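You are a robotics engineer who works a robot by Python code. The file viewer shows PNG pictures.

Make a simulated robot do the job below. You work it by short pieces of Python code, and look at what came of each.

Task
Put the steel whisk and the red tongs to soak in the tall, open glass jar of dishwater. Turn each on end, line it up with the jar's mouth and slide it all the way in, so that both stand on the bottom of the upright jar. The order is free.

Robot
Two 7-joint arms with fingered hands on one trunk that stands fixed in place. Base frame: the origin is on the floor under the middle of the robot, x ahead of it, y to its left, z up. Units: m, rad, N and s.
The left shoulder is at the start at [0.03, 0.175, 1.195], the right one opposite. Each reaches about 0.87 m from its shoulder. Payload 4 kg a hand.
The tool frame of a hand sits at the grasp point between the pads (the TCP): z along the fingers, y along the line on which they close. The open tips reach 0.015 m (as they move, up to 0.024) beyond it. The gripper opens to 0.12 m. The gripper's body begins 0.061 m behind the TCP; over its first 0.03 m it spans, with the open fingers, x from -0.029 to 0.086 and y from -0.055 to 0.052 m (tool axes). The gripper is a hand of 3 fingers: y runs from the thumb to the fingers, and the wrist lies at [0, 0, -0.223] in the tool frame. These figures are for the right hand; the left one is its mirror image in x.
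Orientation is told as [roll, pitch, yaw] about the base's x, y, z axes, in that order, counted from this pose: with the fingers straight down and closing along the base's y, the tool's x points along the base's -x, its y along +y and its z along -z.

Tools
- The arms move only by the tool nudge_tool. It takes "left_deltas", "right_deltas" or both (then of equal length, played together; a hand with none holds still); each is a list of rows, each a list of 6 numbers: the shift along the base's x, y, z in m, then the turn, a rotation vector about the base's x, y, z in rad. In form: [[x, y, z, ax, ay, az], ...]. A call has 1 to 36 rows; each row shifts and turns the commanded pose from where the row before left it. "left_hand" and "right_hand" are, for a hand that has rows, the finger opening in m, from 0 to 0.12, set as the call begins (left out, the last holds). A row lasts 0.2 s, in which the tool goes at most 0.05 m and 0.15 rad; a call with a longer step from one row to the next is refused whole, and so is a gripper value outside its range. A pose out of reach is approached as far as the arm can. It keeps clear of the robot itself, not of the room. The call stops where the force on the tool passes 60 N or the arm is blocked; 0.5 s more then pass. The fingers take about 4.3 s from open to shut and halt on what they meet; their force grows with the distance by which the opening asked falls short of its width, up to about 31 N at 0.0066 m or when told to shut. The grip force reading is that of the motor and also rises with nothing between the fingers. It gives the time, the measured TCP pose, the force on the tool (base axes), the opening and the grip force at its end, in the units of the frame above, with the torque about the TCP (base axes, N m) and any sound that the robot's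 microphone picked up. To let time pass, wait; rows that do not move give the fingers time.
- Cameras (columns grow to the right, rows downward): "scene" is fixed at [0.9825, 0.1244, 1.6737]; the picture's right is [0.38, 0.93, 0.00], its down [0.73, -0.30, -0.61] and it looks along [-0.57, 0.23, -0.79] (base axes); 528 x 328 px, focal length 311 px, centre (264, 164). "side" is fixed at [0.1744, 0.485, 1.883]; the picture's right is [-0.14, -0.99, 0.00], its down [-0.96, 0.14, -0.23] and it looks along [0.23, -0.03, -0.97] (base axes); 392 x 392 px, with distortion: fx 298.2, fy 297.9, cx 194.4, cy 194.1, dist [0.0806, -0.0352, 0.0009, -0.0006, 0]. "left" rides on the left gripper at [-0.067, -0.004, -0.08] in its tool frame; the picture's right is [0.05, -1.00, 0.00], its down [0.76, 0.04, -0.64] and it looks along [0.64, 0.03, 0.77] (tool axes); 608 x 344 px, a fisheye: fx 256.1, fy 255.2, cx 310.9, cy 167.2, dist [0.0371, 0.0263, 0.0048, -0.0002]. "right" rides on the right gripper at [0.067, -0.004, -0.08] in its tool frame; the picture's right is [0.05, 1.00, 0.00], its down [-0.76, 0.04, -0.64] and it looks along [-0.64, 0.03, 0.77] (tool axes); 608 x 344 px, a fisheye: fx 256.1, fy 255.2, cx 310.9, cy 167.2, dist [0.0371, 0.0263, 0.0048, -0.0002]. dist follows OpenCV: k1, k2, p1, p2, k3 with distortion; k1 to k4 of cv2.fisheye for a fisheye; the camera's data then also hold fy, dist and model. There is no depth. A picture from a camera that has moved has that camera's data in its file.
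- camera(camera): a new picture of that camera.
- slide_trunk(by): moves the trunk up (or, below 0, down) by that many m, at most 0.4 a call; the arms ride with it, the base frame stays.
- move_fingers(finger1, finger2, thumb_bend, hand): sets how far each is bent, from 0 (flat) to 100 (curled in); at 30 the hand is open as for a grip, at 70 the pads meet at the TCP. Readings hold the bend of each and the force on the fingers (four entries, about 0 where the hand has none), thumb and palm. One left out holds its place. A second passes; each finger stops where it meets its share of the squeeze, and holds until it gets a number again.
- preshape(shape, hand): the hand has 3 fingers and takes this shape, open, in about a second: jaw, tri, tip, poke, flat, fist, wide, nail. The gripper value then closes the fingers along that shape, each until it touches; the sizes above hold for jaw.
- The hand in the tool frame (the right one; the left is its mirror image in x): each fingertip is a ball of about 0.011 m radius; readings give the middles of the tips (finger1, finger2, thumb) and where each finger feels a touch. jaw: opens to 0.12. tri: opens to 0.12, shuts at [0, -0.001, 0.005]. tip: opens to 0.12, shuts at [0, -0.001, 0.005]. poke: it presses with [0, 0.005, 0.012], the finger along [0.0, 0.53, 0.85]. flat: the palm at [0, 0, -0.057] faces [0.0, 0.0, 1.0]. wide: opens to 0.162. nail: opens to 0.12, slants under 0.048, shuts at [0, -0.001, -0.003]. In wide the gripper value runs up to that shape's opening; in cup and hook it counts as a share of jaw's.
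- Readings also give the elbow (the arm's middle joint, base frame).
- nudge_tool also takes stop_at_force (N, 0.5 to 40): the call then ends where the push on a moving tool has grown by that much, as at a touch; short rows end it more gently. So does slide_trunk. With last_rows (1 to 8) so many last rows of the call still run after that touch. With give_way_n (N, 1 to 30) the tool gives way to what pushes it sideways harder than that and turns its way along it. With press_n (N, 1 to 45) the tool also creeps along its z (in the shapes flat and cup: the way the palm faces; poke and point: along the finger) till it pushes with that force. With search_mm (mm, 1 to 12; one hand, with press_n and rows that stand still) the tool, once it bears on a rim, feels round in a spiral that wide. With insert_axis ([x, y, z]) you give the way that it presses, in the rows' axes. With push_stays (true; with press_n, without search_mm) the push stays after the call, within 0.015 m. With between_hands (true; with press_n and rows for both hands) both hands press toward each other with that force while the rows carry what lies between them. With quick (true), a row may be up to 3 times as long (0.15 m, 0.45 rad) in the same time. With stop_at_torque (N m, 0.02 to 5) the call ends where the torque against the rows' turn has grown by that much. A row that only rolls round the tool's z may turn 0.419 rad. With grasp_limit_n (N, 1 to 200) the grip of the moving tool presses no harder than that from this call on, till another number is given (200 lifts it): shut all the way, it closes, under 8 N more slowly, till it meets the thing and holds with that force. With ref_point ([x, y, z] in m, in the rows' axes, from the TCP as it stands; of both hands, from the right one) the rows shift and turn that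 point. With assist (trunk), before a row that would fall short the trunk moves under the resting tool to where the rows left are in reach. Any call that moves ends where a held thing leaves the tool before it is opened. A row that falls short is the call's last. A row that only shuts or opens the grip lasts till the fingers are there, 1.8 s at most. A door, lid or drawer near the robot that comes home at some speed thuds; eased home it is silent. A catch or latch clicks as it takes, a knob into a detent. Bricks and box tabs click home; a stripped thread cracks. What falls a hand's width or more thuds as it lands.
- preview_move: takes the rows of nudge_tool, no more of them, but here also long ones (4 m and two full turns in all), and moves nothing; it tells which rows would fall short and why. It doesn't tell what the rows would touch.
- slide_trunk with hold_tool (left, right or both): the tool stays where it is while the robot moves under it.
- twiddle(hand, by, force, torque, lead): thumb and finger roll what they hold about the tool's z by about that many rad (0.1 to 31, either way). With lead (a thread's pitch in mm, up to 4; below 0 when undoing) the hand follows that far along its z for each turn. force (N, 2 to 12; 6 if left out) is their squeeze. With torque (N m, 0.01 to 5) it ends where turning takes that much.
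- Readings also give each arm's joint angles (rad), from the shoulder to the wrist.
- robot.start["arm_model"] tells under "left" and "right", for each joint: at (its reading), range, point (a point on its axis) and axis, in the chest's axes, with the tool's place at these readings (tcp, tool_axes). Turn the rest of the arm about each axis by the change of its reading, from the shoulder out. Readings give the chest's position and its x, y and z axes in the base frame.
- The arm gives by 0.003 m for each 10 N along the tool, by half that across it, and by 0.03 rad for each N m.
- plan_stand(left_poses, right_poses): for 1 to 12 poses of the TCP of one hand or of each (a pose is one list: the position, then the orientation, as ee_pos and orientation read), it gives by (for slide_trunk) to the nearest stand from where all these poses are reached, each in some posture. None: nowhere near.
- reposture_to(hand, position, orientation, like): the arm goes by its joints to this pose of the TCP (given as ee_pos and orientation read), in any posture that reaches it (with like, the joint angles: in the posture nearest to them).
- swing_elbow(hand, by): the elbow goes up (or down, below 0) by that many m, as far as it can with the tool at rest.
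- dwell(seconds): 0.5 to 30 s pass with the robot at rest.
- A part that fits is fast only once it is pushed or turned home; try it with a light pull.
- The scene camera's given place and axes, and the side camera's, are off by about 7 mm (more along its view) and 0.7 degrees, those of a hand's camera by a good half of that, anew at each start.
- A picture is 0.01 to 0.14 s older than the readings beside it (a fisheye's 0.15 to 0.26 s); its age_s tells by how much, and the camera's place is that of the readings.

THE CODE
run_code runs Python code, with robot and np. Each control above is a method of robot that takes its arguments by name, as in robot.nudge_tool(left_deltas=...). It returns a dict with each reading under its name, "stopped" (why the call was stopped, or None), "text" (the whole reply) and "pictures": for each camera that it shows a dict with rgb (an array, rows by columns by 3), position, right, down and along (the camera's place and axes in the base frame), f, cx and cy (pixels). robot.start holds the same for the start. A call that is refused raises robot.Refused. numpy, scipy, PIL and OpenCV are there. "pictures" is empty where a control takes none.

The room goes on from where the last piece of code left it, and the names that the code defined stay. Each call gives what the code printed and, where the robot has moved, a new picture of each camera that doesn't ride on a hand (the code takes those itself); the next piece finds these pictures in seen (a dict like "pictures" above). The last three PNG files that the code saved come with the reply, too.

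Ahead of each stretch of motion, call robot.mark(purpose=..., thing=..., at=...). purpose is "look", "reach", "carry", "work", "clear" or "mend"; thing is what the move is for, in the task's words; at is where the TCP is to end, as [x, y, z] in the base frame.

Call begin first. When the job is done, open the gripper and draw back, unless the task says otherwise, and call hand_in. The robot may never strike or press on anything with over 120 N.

Request:
begin()

```text
The code runs in /workdir/runs/start0.
time: 0.0
left_ee_pos: [0.3225, 0.4894, 1.0597]
left_orientation: [0.0, 0.0, 0.0]
left_ft_force: [-0.2, -0.3, 0.5]
left_moment: [-0.03, -0.02, 0.0]
left_finger_gap: 0.1201
left_finger_force: 0.0
left_shape: jaw
left_bend: [30.0, 30.0, 30.0]
left_finger forces: [0.1, 0.0, 0.0, 0.0, 0.0, 0.0]
left_fingertips: [[-0.0149, 0.0711, 0.0052], [0.0157, 0.0717, 0.0051], [0.0001, -0.0722, 0.0037]]
left_joint angles: [0.241, 0.271, -0.585, 1.874, -0.136, 0.792, 0.864]
left_elbow: [0.141, 0.3247, 1.4733]
right_ee_pos: [0.4448, 0.0516, 1.126]
right_orientation: [-0.001, -0.001, 0.0]
right_ft_force: [0.2, -0.4, -0.3]
right_moment: [0.01, -0.01, 0.03]
right_finger_gap: 0.1199
right_finger_force: 0.2
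right_shape: jaw
right_bend: [30.0, 30.0, 30.0]
right_finger forces: [0.1, 0.1, 0.0, 0.0, 0.0, 0.0]
right_fingertips: [[0.015, 0.0703, 0.0045], [-0.0149, 0.0704, 0.0046], [-0.0003, -0.0726, 0.0028]]
right_joint angles: [-0.52, 0.67, 0.072, 1.607, -0.379, 1.094, -0.777]
right_elbow: [0.2324, -0.1426, 1.4592]
trunk travel left (down, up): [-0.257, 0.283]
chest position: [0.0006, 0.0001, 1.1953]
chest axes: [[1.0, 0.0, -0.0003], [0.0, 1.0, -0.0001], [0.0003, 0.0001, 1.0]]
at 0 s; pictures: scene, side
```

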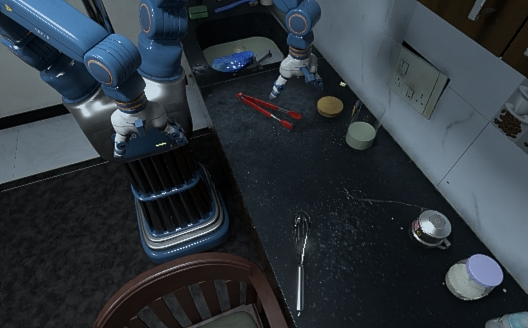

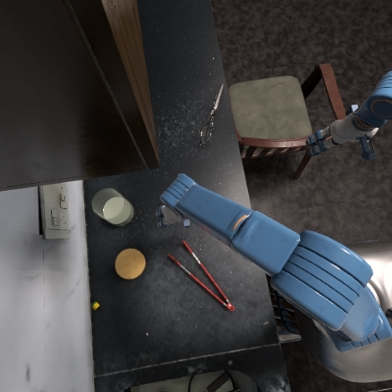

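```python
from PIL import Image
import cv2, json
print(robot.start.keys())
print(robot.start['arm_model'])
P={}
for c in ['scene','side','left','right']:
    r=robot.camera(camera=c)
    P[c]=r['pictures'][c]
    print({k:v for k,v in P[c].items() if k!='rgb'})
def save(p,name,s=3,box=None):
    im=Image.fromarray(np.asarray(p['rgb']).astype(np.uint8))
    if box: im=im.crop(box)
    im=im.resize((int(im.width*s),int(im.height*s)),Image.BICUBIC)
    im.save(name)
save(P['scene'],'a.png');save(P['side'],'b.png');save(P['left'],'c.png',2.5)
```

```text
dict_keys(['stopped', 'text', 'time', 'left_ee_pos', 'left_orientation', 'left_ft_force', 'left_moment', 'left_finger_gap', 'left_finger_force', 'left_shape', 'left_bend', 'left_finger forces', 'left_fingertips', 'left_joint angles', 'left_elbow', 'right_ee_pos', 'right_orientation', 'right_ft_force', 'right_moment', 'right_finger_gap', 'right_finger_force', 'right_shape', 'right_bend', 'right_finger forces', 'right_fingertips', 'right_joint angles', 'right_elbow', 'trunk travel left (down, up)', 'chest position', 'chest axes', 'pictures', 'arm_model'])
{'left': {'at': [0.24033, 0.26983, -0.58451, 1.87466, -0.13526, 0.79325, 0.86464], 'range': [[-2.25147, 2.25147], [-1.46608, 2.05949], [-2.56563, 2.56563], [0.03491, 2.56563], [-2.86234, 2.86234], [-2.00713, 2.00713], [-3.00197, 3.00197]], 'point': [[0.0297, 0.1201, -0.1501], [0.0296, 0.1749, 0.0002], [0.0554, 0.2139, 0.0884], [0.1391, 0.3266, 0.2778], [0.2083, 0.392, 0.2343], [0.3216, 0.4886, 0.0878], [0.3216, 0.4886, 0.0178]], 'axis': [[-0.0003, 0.3428, 0.9394], [-0.2379, 0.9124, -0.3331], [-0.2586, -0.39, -0.8837], [-0.715, 0.6925, -0.0964], [-0.5424, -0.4624, 0.7014], [-0.6489, 0.7608, -0.0002], [-0.0003, 0.0, 1.0]], 'slides': [False, False, False, False, False, False, False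], 'tcp': [0.3216, 0.4886, -0.1348], 'tool_axes': [[-1.0, 0.0, -0.0003], [0.0, 1.0, 0.0], [0.0003, 0.0, -1.0]]}, 'right': {'at': [-0.52028, 0.6709, 0.07069, 1.60692, -0.37874, 1.09432, -0.7765], 'range': [[-2.25147, 2.25147], [-1.46608, 2.05949], [-2.56563, 2.56563], [0.03491, 2.56563], [-2.86234, 2.86234], [-2.00713, 2.00713], [-3.00197, 3.00197]], 'point': [[0.0297, -0.1202, -0.1501], [0.0296, -0.1751, 0.0002], [0.0834, -0.1729, 0.0843], [0.2322, -0.145, 0.265], [0.3136, -0.0811, 0.2497], [0.4438, 0.0514, 0.154], [0.4438, 0.0514, 0.084]], 'axis': [[0.0003, 0.343, -0.9394], [-0.4973, 0.815, 0.2974], [0.5391, 0.0217, 0.842], [-0.5441, 0.772, 0.3285], [0.623, 0.634, -0.4582], [-0.7134, 0.7008, -0.0002], [0.0005, 0.0002, -1.0]], 'slides': [False, False, False, False, False, False, False], 'tcp': [0.4439, 0.0514, -0.0686], 'tool_axes': [[-1.0, 0.0001, -0.0005], [0.0001, 1.0, 0.0002], [0.0005, 0.0002, -1.0]]}}
{'position': array([0.9825, 0.1244, 1.6737]), 'right': array([0.3776, 0.926 , 0.    ]), 'down': array([ 0.7333, -0.299 , -0.6106]), 'along': array([-0.5654,  0.2306, -0.7919]), 'f': 311.2, 'cx': 264.0, 'cy': 164.0, 'age_s': 0.076}
{'position': array([0.1744, 0.485 , 1.883 ]), 'right': array([-0.1447, -0.9895,  0.    ]), 'down': array([-0.9618,  0.1406, -0.2347]), 'along': array([ 0.2323, -0.034 , -0.9721]), 'f': 298.2, 'cx': 194.4, 'cy': 194.1, 'fy': 297.9, 'dist': array([ 0.0806, -0.0352,  0.0009, -0.0006,  0.    ]), 'model': 'radial', 'age_s': 0.092}
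{'position': array([0.3905, 0.4849, 1.1397]), 'right': array([-0.0559, -0.9984, -0.001 ]), 'down': array([-0.7644,  0.0421,  0.6434]), 'along': array([-0.6422,  0.0368, -0.7656]), 'f': 256.1, 'cx': 310.9, 'cy': 167.2, 'fy': 255.2, 'dist': array([ 0.0371,  0.0263,  0.0048, -0.0002]), 'model': 'fisheye', 'age_s': 0.216}
{'position': array([0.3782, 0.0484, 1.2054]), 'right': array([-5.560e-02,  9.984e-01, -9.000e-04]), 'down': array([0.7643, 0.0431, 0.6434]), 'along': array([ 0.6425,  0.0351, -0.7655]), 'f': 256.1, 'cx': 310.9, 'cy': 167.2, 'fy': 255.2, 'dist': array([ 0.0371,  0.0263,  0.0048, -0.0002]), 'model': 'fisheye', 'age_s': 0.259}
at 0 s; pictures: a.png, b.png, c.png
```

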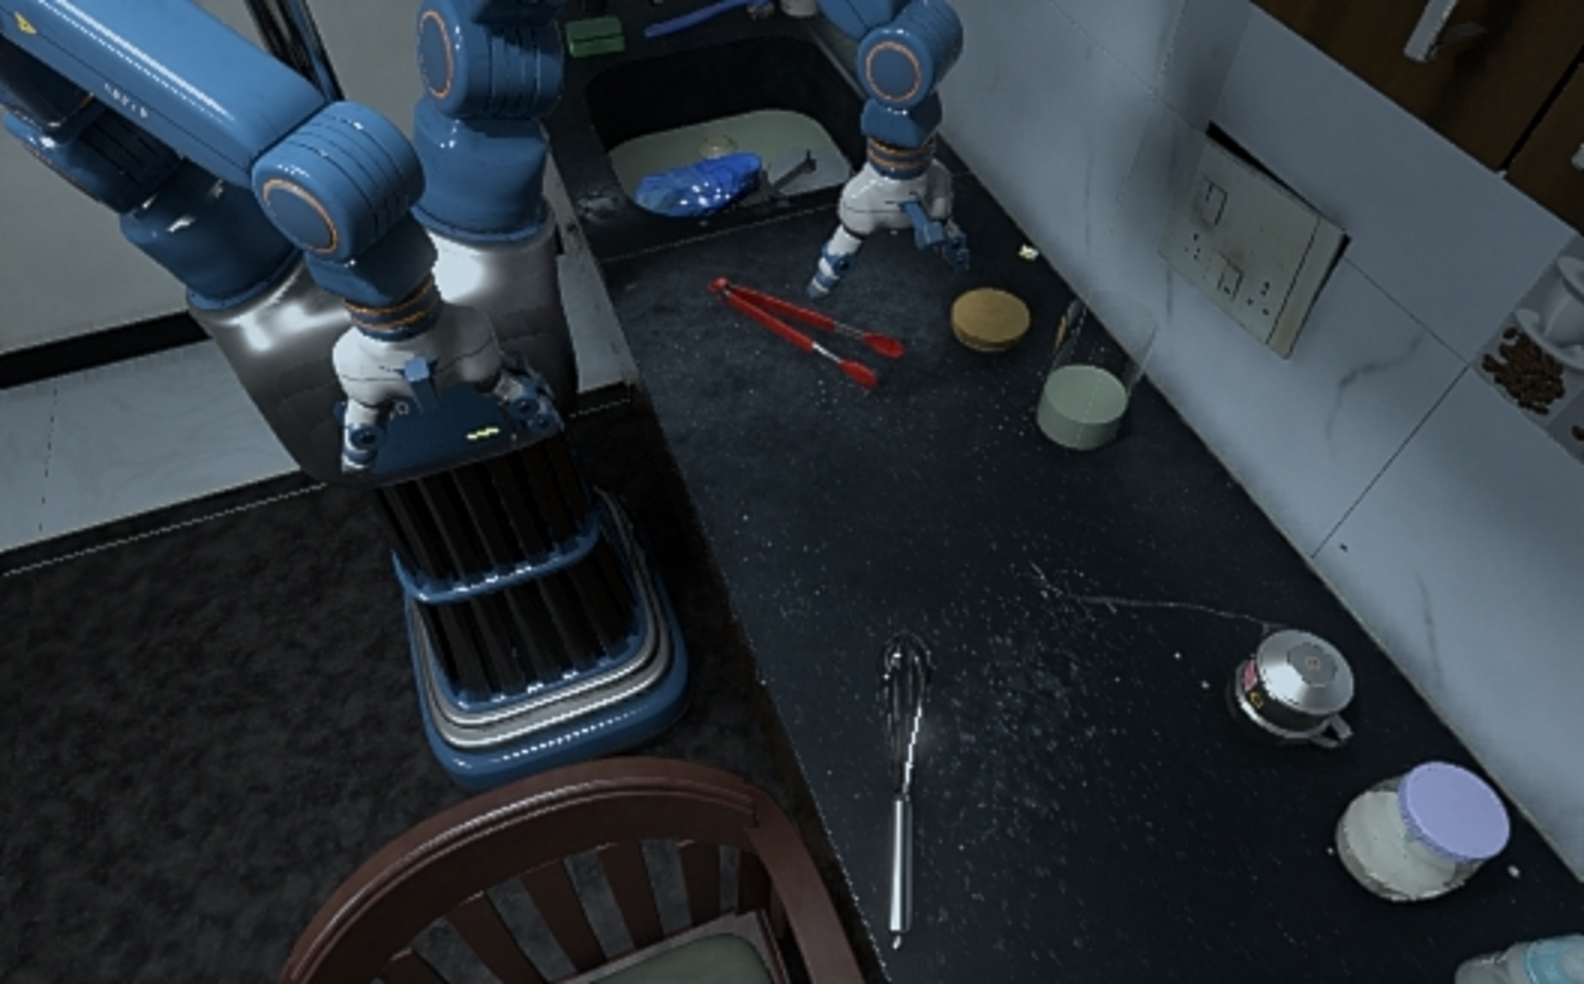

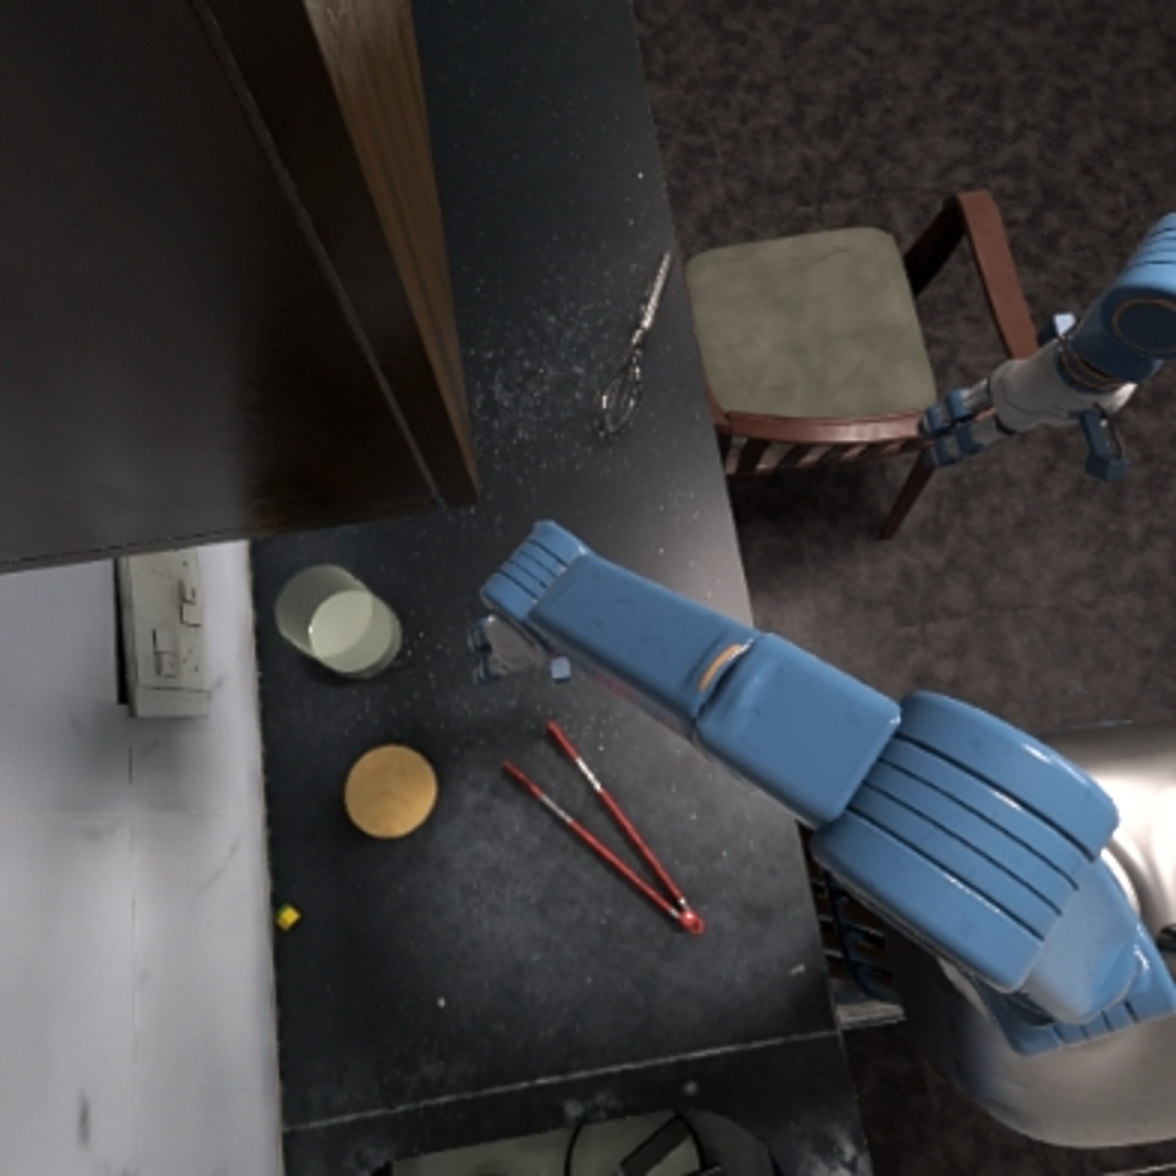

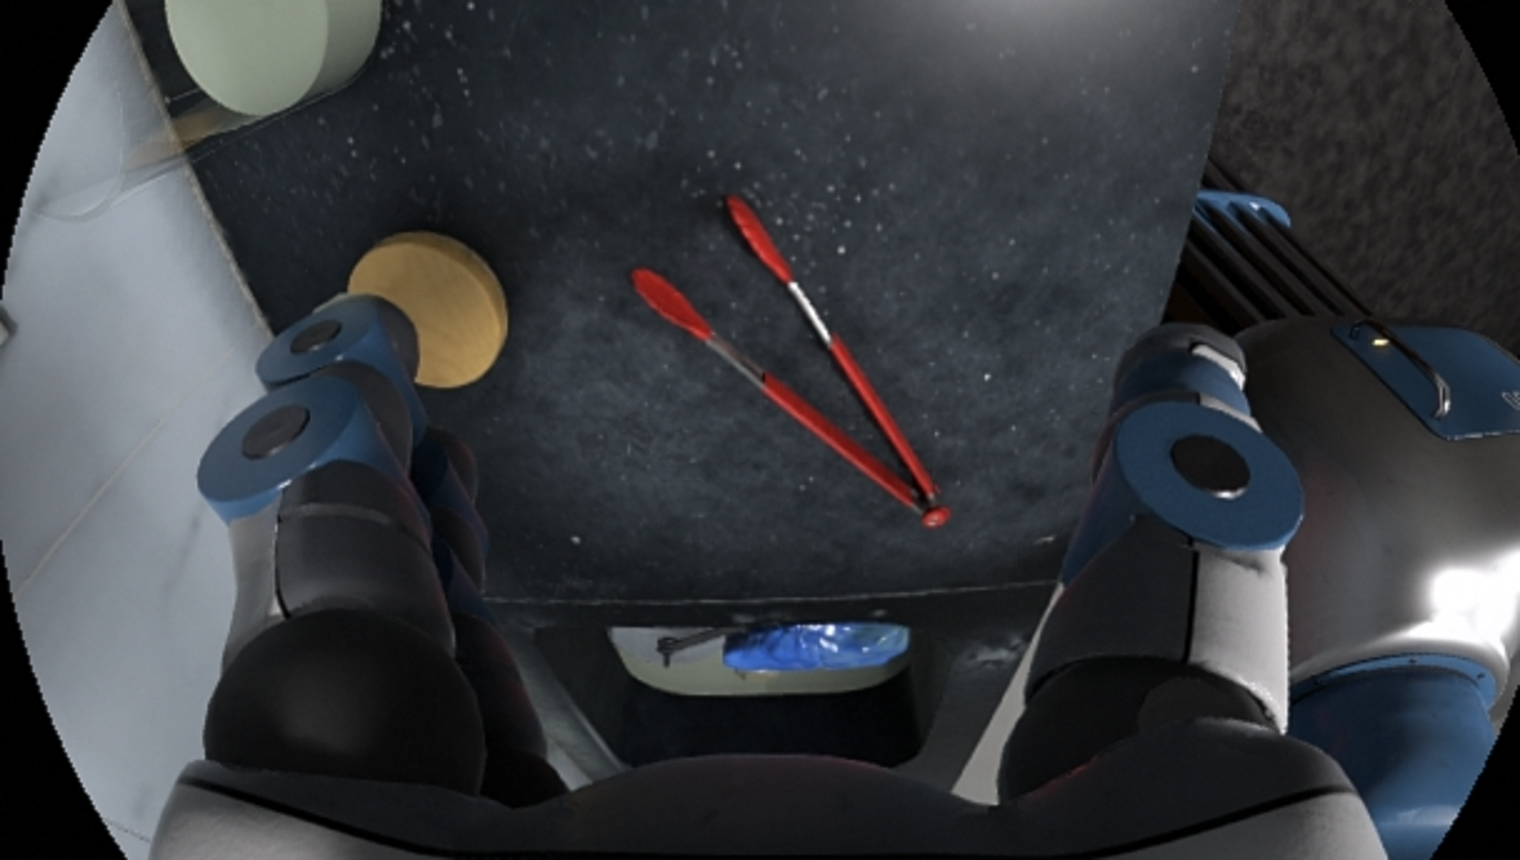

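```python
from scipy.spatial.transform import Rotation as Rot
from scipy.optimize import least_squares
from PIL import ImageDraw
def grab(c,n=4):
    ims=[];
    for i in range(n):
        p=robot.camera(camera=c)['pictures'][c]; ims.append(np.asarray(p['rgb']).astype(float))
    p=dict(p); p['rgb']=np.mean(ims,0); return p
def K(p): return np.array([[p['f'],0,p['cx']],[0,p.get('fy',p['f']),p['cy']],[0,0,1.]])
def Rc(p): return np.array([p['right'],p['down'],p['along']]).T
def ray(p,uv):
    uv=np.array(uv,float).reshape(1,1,2)
    m=p.get('model')
    if m=='fisheye': x=cv2.fisheye.undistortPoints(uv,K(p),np.array(p['dist'],float))[0,0]
    elif m=='radial': x=cv2.undistortPoints(uv,K(p),np.array(p['dist'],float))[0,0]
    else: x=(uv[0,0]-[p['cx'],p['cy']])/p['f']
    d=Rc(p)@np.array([x[0],x[1],1]); return np.array(p['position']),d/np.linalg.norm(d)
def proj(p,X):
    X=np.atleast_2d(np.array(X,float)); Y=(X-p['position'])@Rc(p)
    m=p.get('model')
    if m=='fisheye':
        r=np.hypot(Y[:,0],Y[:,1]); th=np.arctan2(r,Y[:,2]); k=p['dist']
        td=th*(1+k[0]*th**2+k[1]*th**4+k[2]*th**6+k[3]*th**8)
        return np.c_[p['cx']+p['f']*td*Y[:,0]/r,p['cy']+p['fy']*td*Y[:,1]/r]
    return cv2.projectPoints(Y,np.zeros(3),np.zeros(3),K(p),np.array(p.get('dist',np.zeros(5)),float))[0][:,0]
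def onz(p,uv,z):
    o,d=ray(p,uv); return o+d*(z-o[2])/d[2]
def tri(*obs):
    A=np.zeros((3,3));b=np.zeros(3);rs=[]
    for p,uv in obs:
        o,d=ray(p,uv); M=np.eye(3)-np.outer(d,d); A+=M;b+=M@o;rs.append((o,M))
    X=np.linalg.solve(A,b); return X,[round(float(np.linalg.norm(M@(X-o))),4) for o,M in rs]
def zoom(p,name,box,s,gamma=1,pts=None,lines=None,step=10):
    a=255*(np.clip(np.asarray(p['rgb'],float),0,255)/255)**gamma
    im=Image.fromarray(a.astype(np.uint8)).crop(box)
    im=im.resize((int(im.width*s),int(im.height*s)),Image.BICUBIC)
    d=ImageDraw.Draw(im)
    f=lambda u,v:((u-box[0]+.5)*s,(v-box[1]+.5)*s)
    for u in range((box[0]//step+1)*step,box[2],step):
        x=f(u,0)[0]; d.line([(x,0),(x,8)],fill='yellow'); d.text((x+2,8),str(u),fill='yellow')
    for v in range((box[1]//step+1)*step,box[3],step):
        y=f(0,v)[1]; d.line([(0,y),(8,y)],fill='yellow'); d.text((10,y-4),str(v),fill='yellow')
    if pts is not None:
        for u,v in pts:
            x,y=f(u,v); d.ellipse([x-1.5,y-1.5,x+1.5,y+1.5],fill='lime')
    if lines is not None:
        for L in lines: d.line([f(*q) for q in L],fill='cyan')
    if name: im.save(name)
    return im
np.set_printoptions(precision=4,suppress=True,linewidth=150)
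for c in P: P[c]=grab(c,6)
P0=dict(P)
zoom(P['scene'],'a.png',(225,75,405,165),8,.7)
zoom(P['side'],'b.png',(80,175,250,325),7,.7)
zoom(P['left'],'c.png',(0,0,400,230),3.8,.8,step=20)
```

```text
at 0 s; pictures: a.png, b.png, c.png
```

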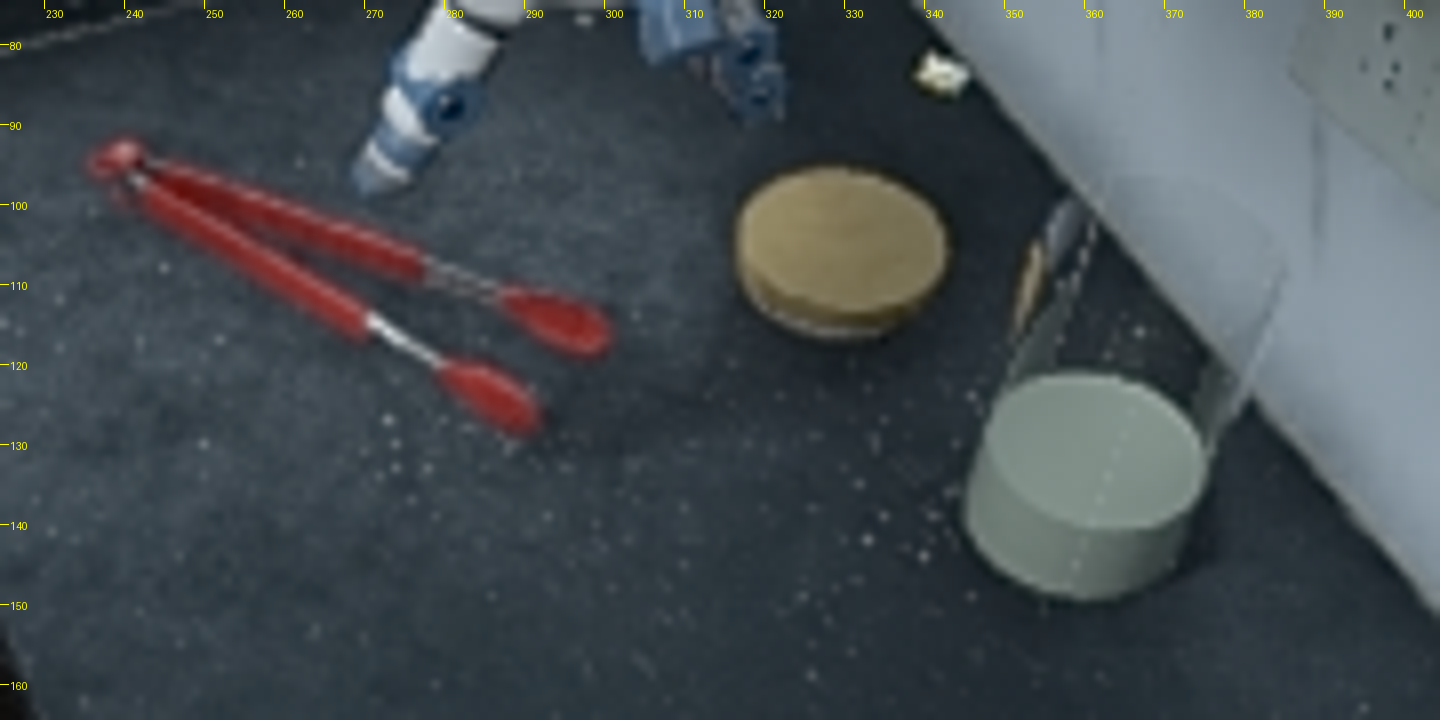

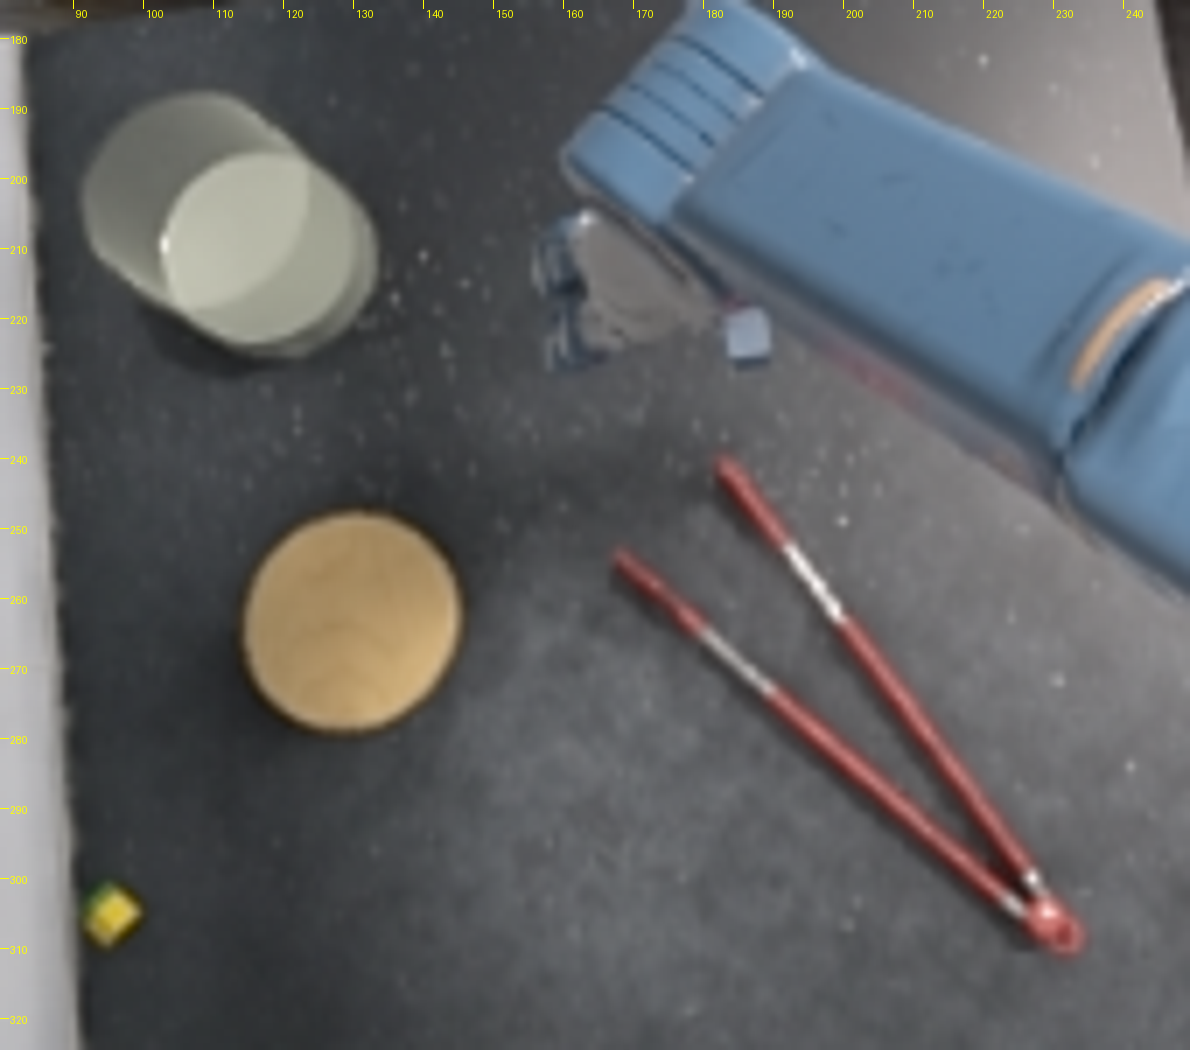

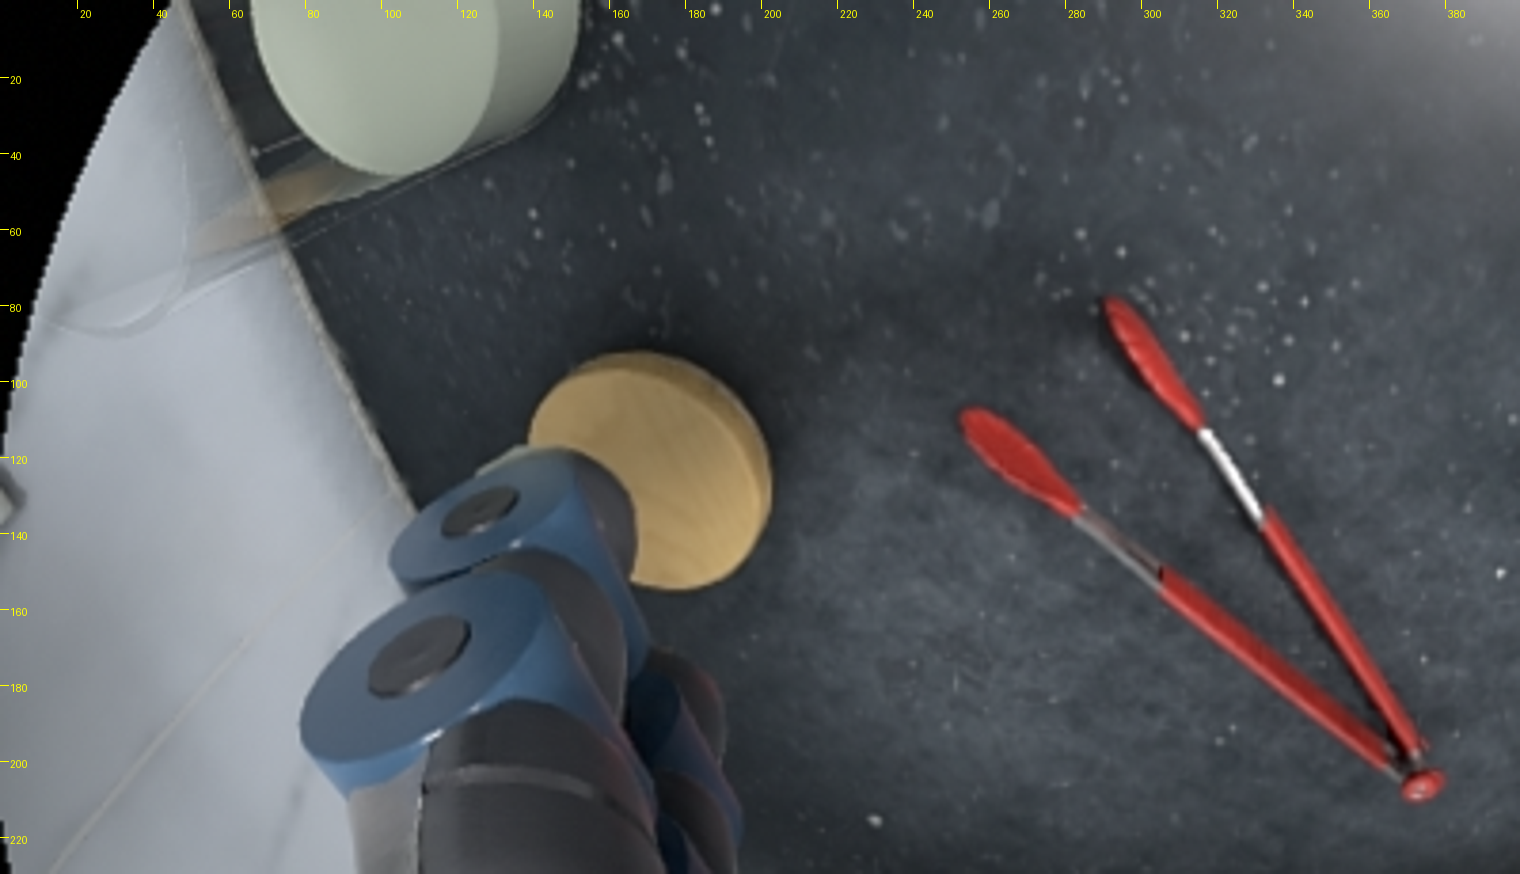

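```python
S,D,L=P0['scene'],P0['side'],P0['left']
feat={'tipA':[(291.6,127.3),(182.4,240),(291.6,77.5)],
'tipB':[(300.8,116.8),(167.5,253.3),(253,108)],
'A1':[(279.8,120),(192,252.3),(316,112.5)],
'A2':[(270.3,114.2),(199.6,262.8),(332,135)],
'B1':[(287,111.3),(179.7,264.4),(283.5,134.7)],
'B2':[(277.5,108),(189.7,273.1),(305.5,152)],
'ring':[(238.9,94.3),(231,307.6),(374,206.5)],
'sp1':[(273,126.8),(200,248.8),(336.2,99.7)],
'sp2':[(245,107.8),(230.7,271.7),(394.6,150.5)],
}
for k,v in feat.items():
    print(k,tri(*zip([S,D,L],v)),tri((S,v[0]),(D,v[1]))[0],tri((L,v[2]),(D,v[1]))[0])
print('lid',tri((S,(329.7,104.3)),(D,(129.8,263.2))))
print('water',tri((S,(361.4,130.7)),(D,(116.3,209.8))))
print('rim',tri((S,(370.5,106)),(D,(107.4,203))))
print('yellow',tri((S,(342,83.5)),(D,(95.5,305))))
zoom(S,'a.png',(270,200,335,325),8,.7)
zoom(D,'b.png',(185,75,245,155),12,.7)
save(P0['right'],'c.png',2.5)
```

```text
tipA (array([0.2749, 0.517 , 0.8444]), [0.0076, 0.0084, 0.0096]) [0.2698 0.5185 0.8467] [0.2711 0.5161 0.8071]
tipB (array([0.2365, 0.5734, 0.8418]), [0.0086, 0.007, 0.009]) [0.233  0.5745 0.8467] [0.2329 0.5739 0.8164]
A1 (array([0.2275, 0.4901, 0.8484]), [0.0079, 0.0072, 0.0088]) [0.2236 0.4915 0.8524] [0.2226 0.4869 0.8212]
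A2 (array([0.1892, 0.4693, 0.8489]), [0.0087, 0.0066, 0.0109]) [0.1854 0.4703 0.8561] [0.1837 0.4655 0.821 ]
B1 (array([0.1931, 0.5366, 0.8449]), [0.0083, 0.0061, 0.0091]) [0.1902 0.5373 0.8514] [0.1887 0.5355 0.822 ]
B2 (array([0.1608, 0.5087, 0.844 ]), [0.0097, 0.0074, 0.0091]) [0.1584 0.5097 0.8512] [0.1551 0.5054 0.8219]
ring (array([0.0355, 0.3935, 0.8494]), [0.0113, 0.0084, 0.0102]) [0.0357 0.3944 0.8611] [0.028  0.3859 0.8296]
sp1 (array([0.236 , 0.4611, 0.8315]), [0.0068, 0.0072, 0.0092]) [0.2317 0.4618 0.8354] [0.2314 0.457  0.8004]
sp2 (array([0.1526, 0.3788, 0.8665]), [0.0199, 0.0148, 0.0259]) [0.1452 0.38   0.8864] [0.1394 0.3614 0.8067]
lid (array([0.2203, 0.7033, 0.8549]), [0.0077, 0.0077])
water (array([0.4025, 0.7267, 0.8739]), [0.0055, 0.0055])
rim (array([0.4027, 0.7258, 0.9889]), [0.007, 0.007])
yellow (array([0.107 , 0.8295, 0.8351]), [0.0088, 0.0088])
at 0 s; pictures: a.png, b.png, c.png
```

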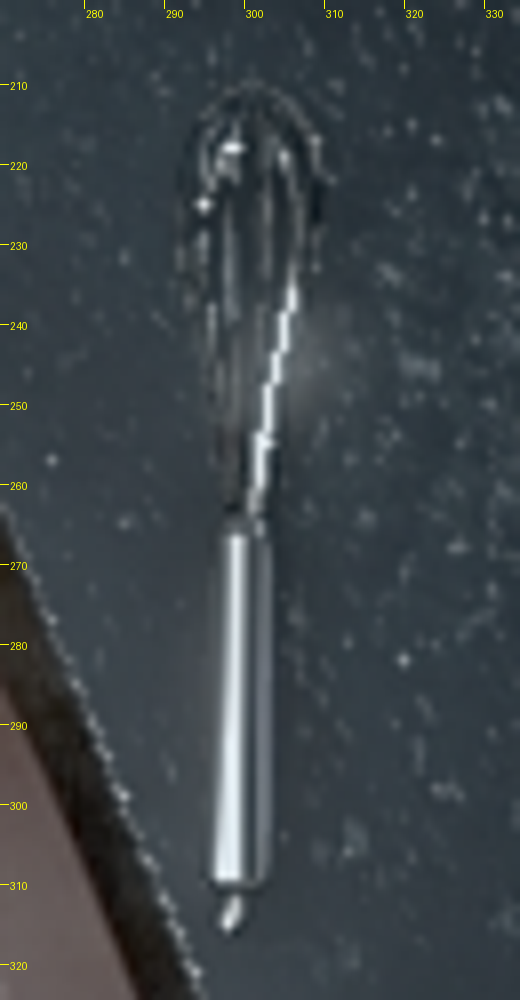

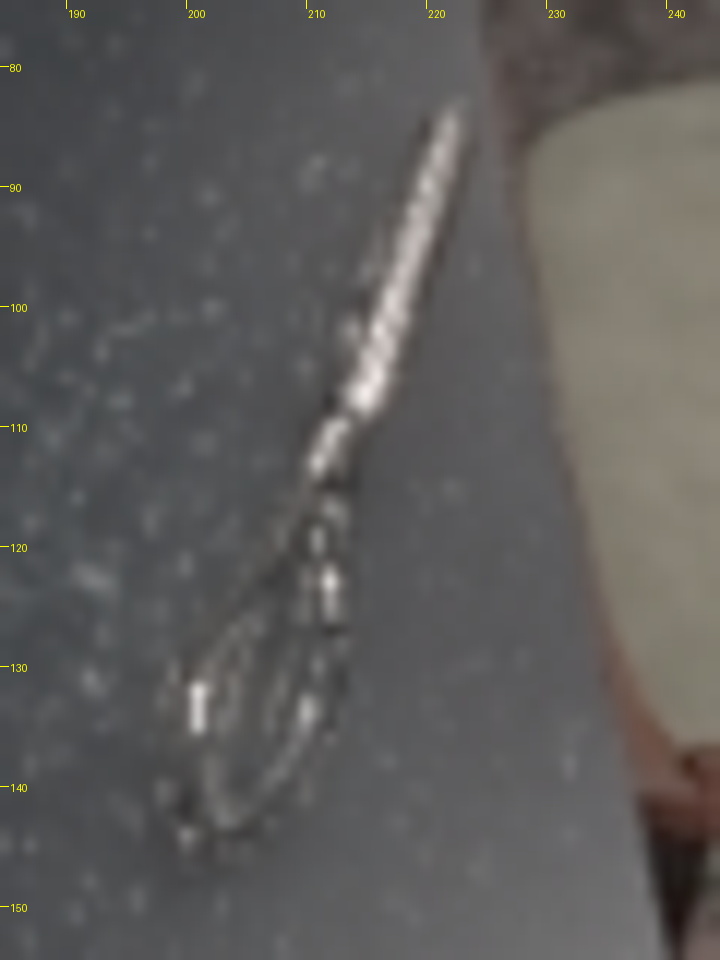

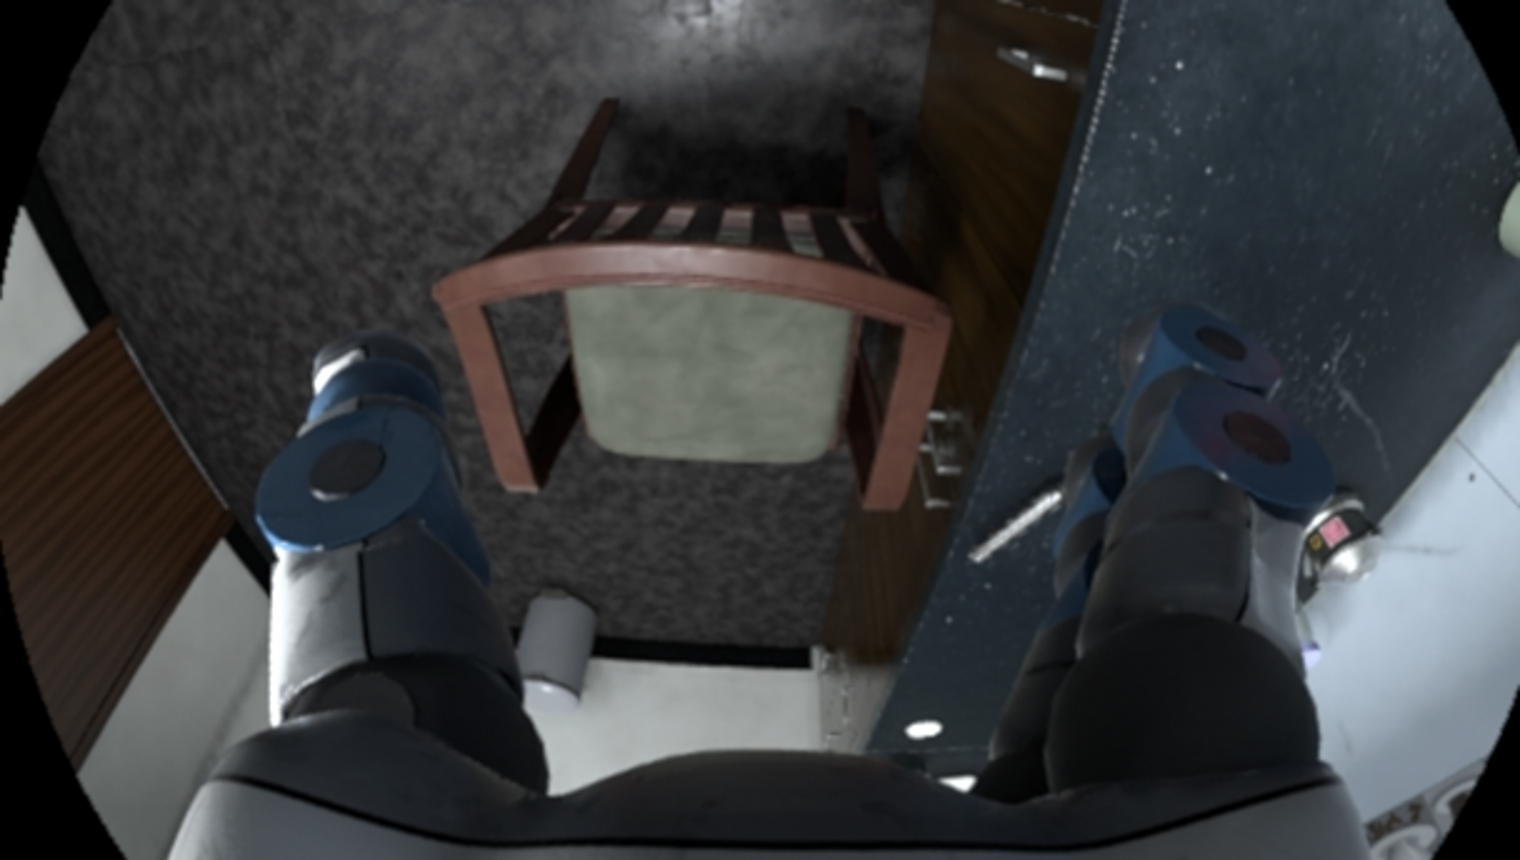

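```python
def rect(p,z,x0,x1,y0,y1,res=0.001):
    xs=np.arange(x0,x1,res);ys=np.arange(y1,y0,-res)
    X,Y=np.meshgrid(xs,ys);uv=proj(p,np.c_[X.ravel(),Y.ravel(),np.full(X.size,z)]).astype(np.float32)
    return cv2.remap(np.asarray(p['rgb'],np.float32),uv[:,0].reshape(X.shape),uv[:,1].reshape(X.shape),cv2.INTER_CUBIC)
def sv(a,name,g=.7): Image.fromarray((255*(np.clip(a,0,255)/255)**g).astype(np.uint8)).save(name)
Rr=P0['right']
ims=[rect(p,.83,-.15,1.0,.25,.87,.0013) for p in (S,D,L,Rr)]
sv(np.vstack([np.hstack(ims[:2]),np.hstack(ims[2:])]),'a.png')
print(tri((S,(299.5,310)),(D,(222.3,83.5))),tri((S,(300.4,264.5)),(D,(214.5,108.8))),tri((S,(301,210)),(D,(201.7,145))))
st=robot.start
def Rtool(o): return Rot.from_euler('xyz',o).as_matrix()@np.diag([-1,1,-1.])
tips=[]
for h in ('left','right'):
    tips+= [np.array(st[h+'_ee_pos'])+Rtool(st[h+'_orientation'])@np.array(t) for t in st[h+'_fingertips']]
tips+=[L['position'],Rr['position']]
zoom(S,'b.png',(100,40,340,170),6,.7,pts=proj(S,tips))
zoom(D,'c.png',(150,100,392,240),6,.7,pts=proj(D,tips))
```

```text
(array([0.8456, 0.276 , 0.8438]), [0.0009, 0.0009]) (array([0.7438, 0.3257, 0.846 ]), [0.0017, 0.0017]) (array([0.6005, 0.3972, 0.8573]), [0.0017, 0.0017])
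at 0 s; pictures: a.png, b.png, c.png
```

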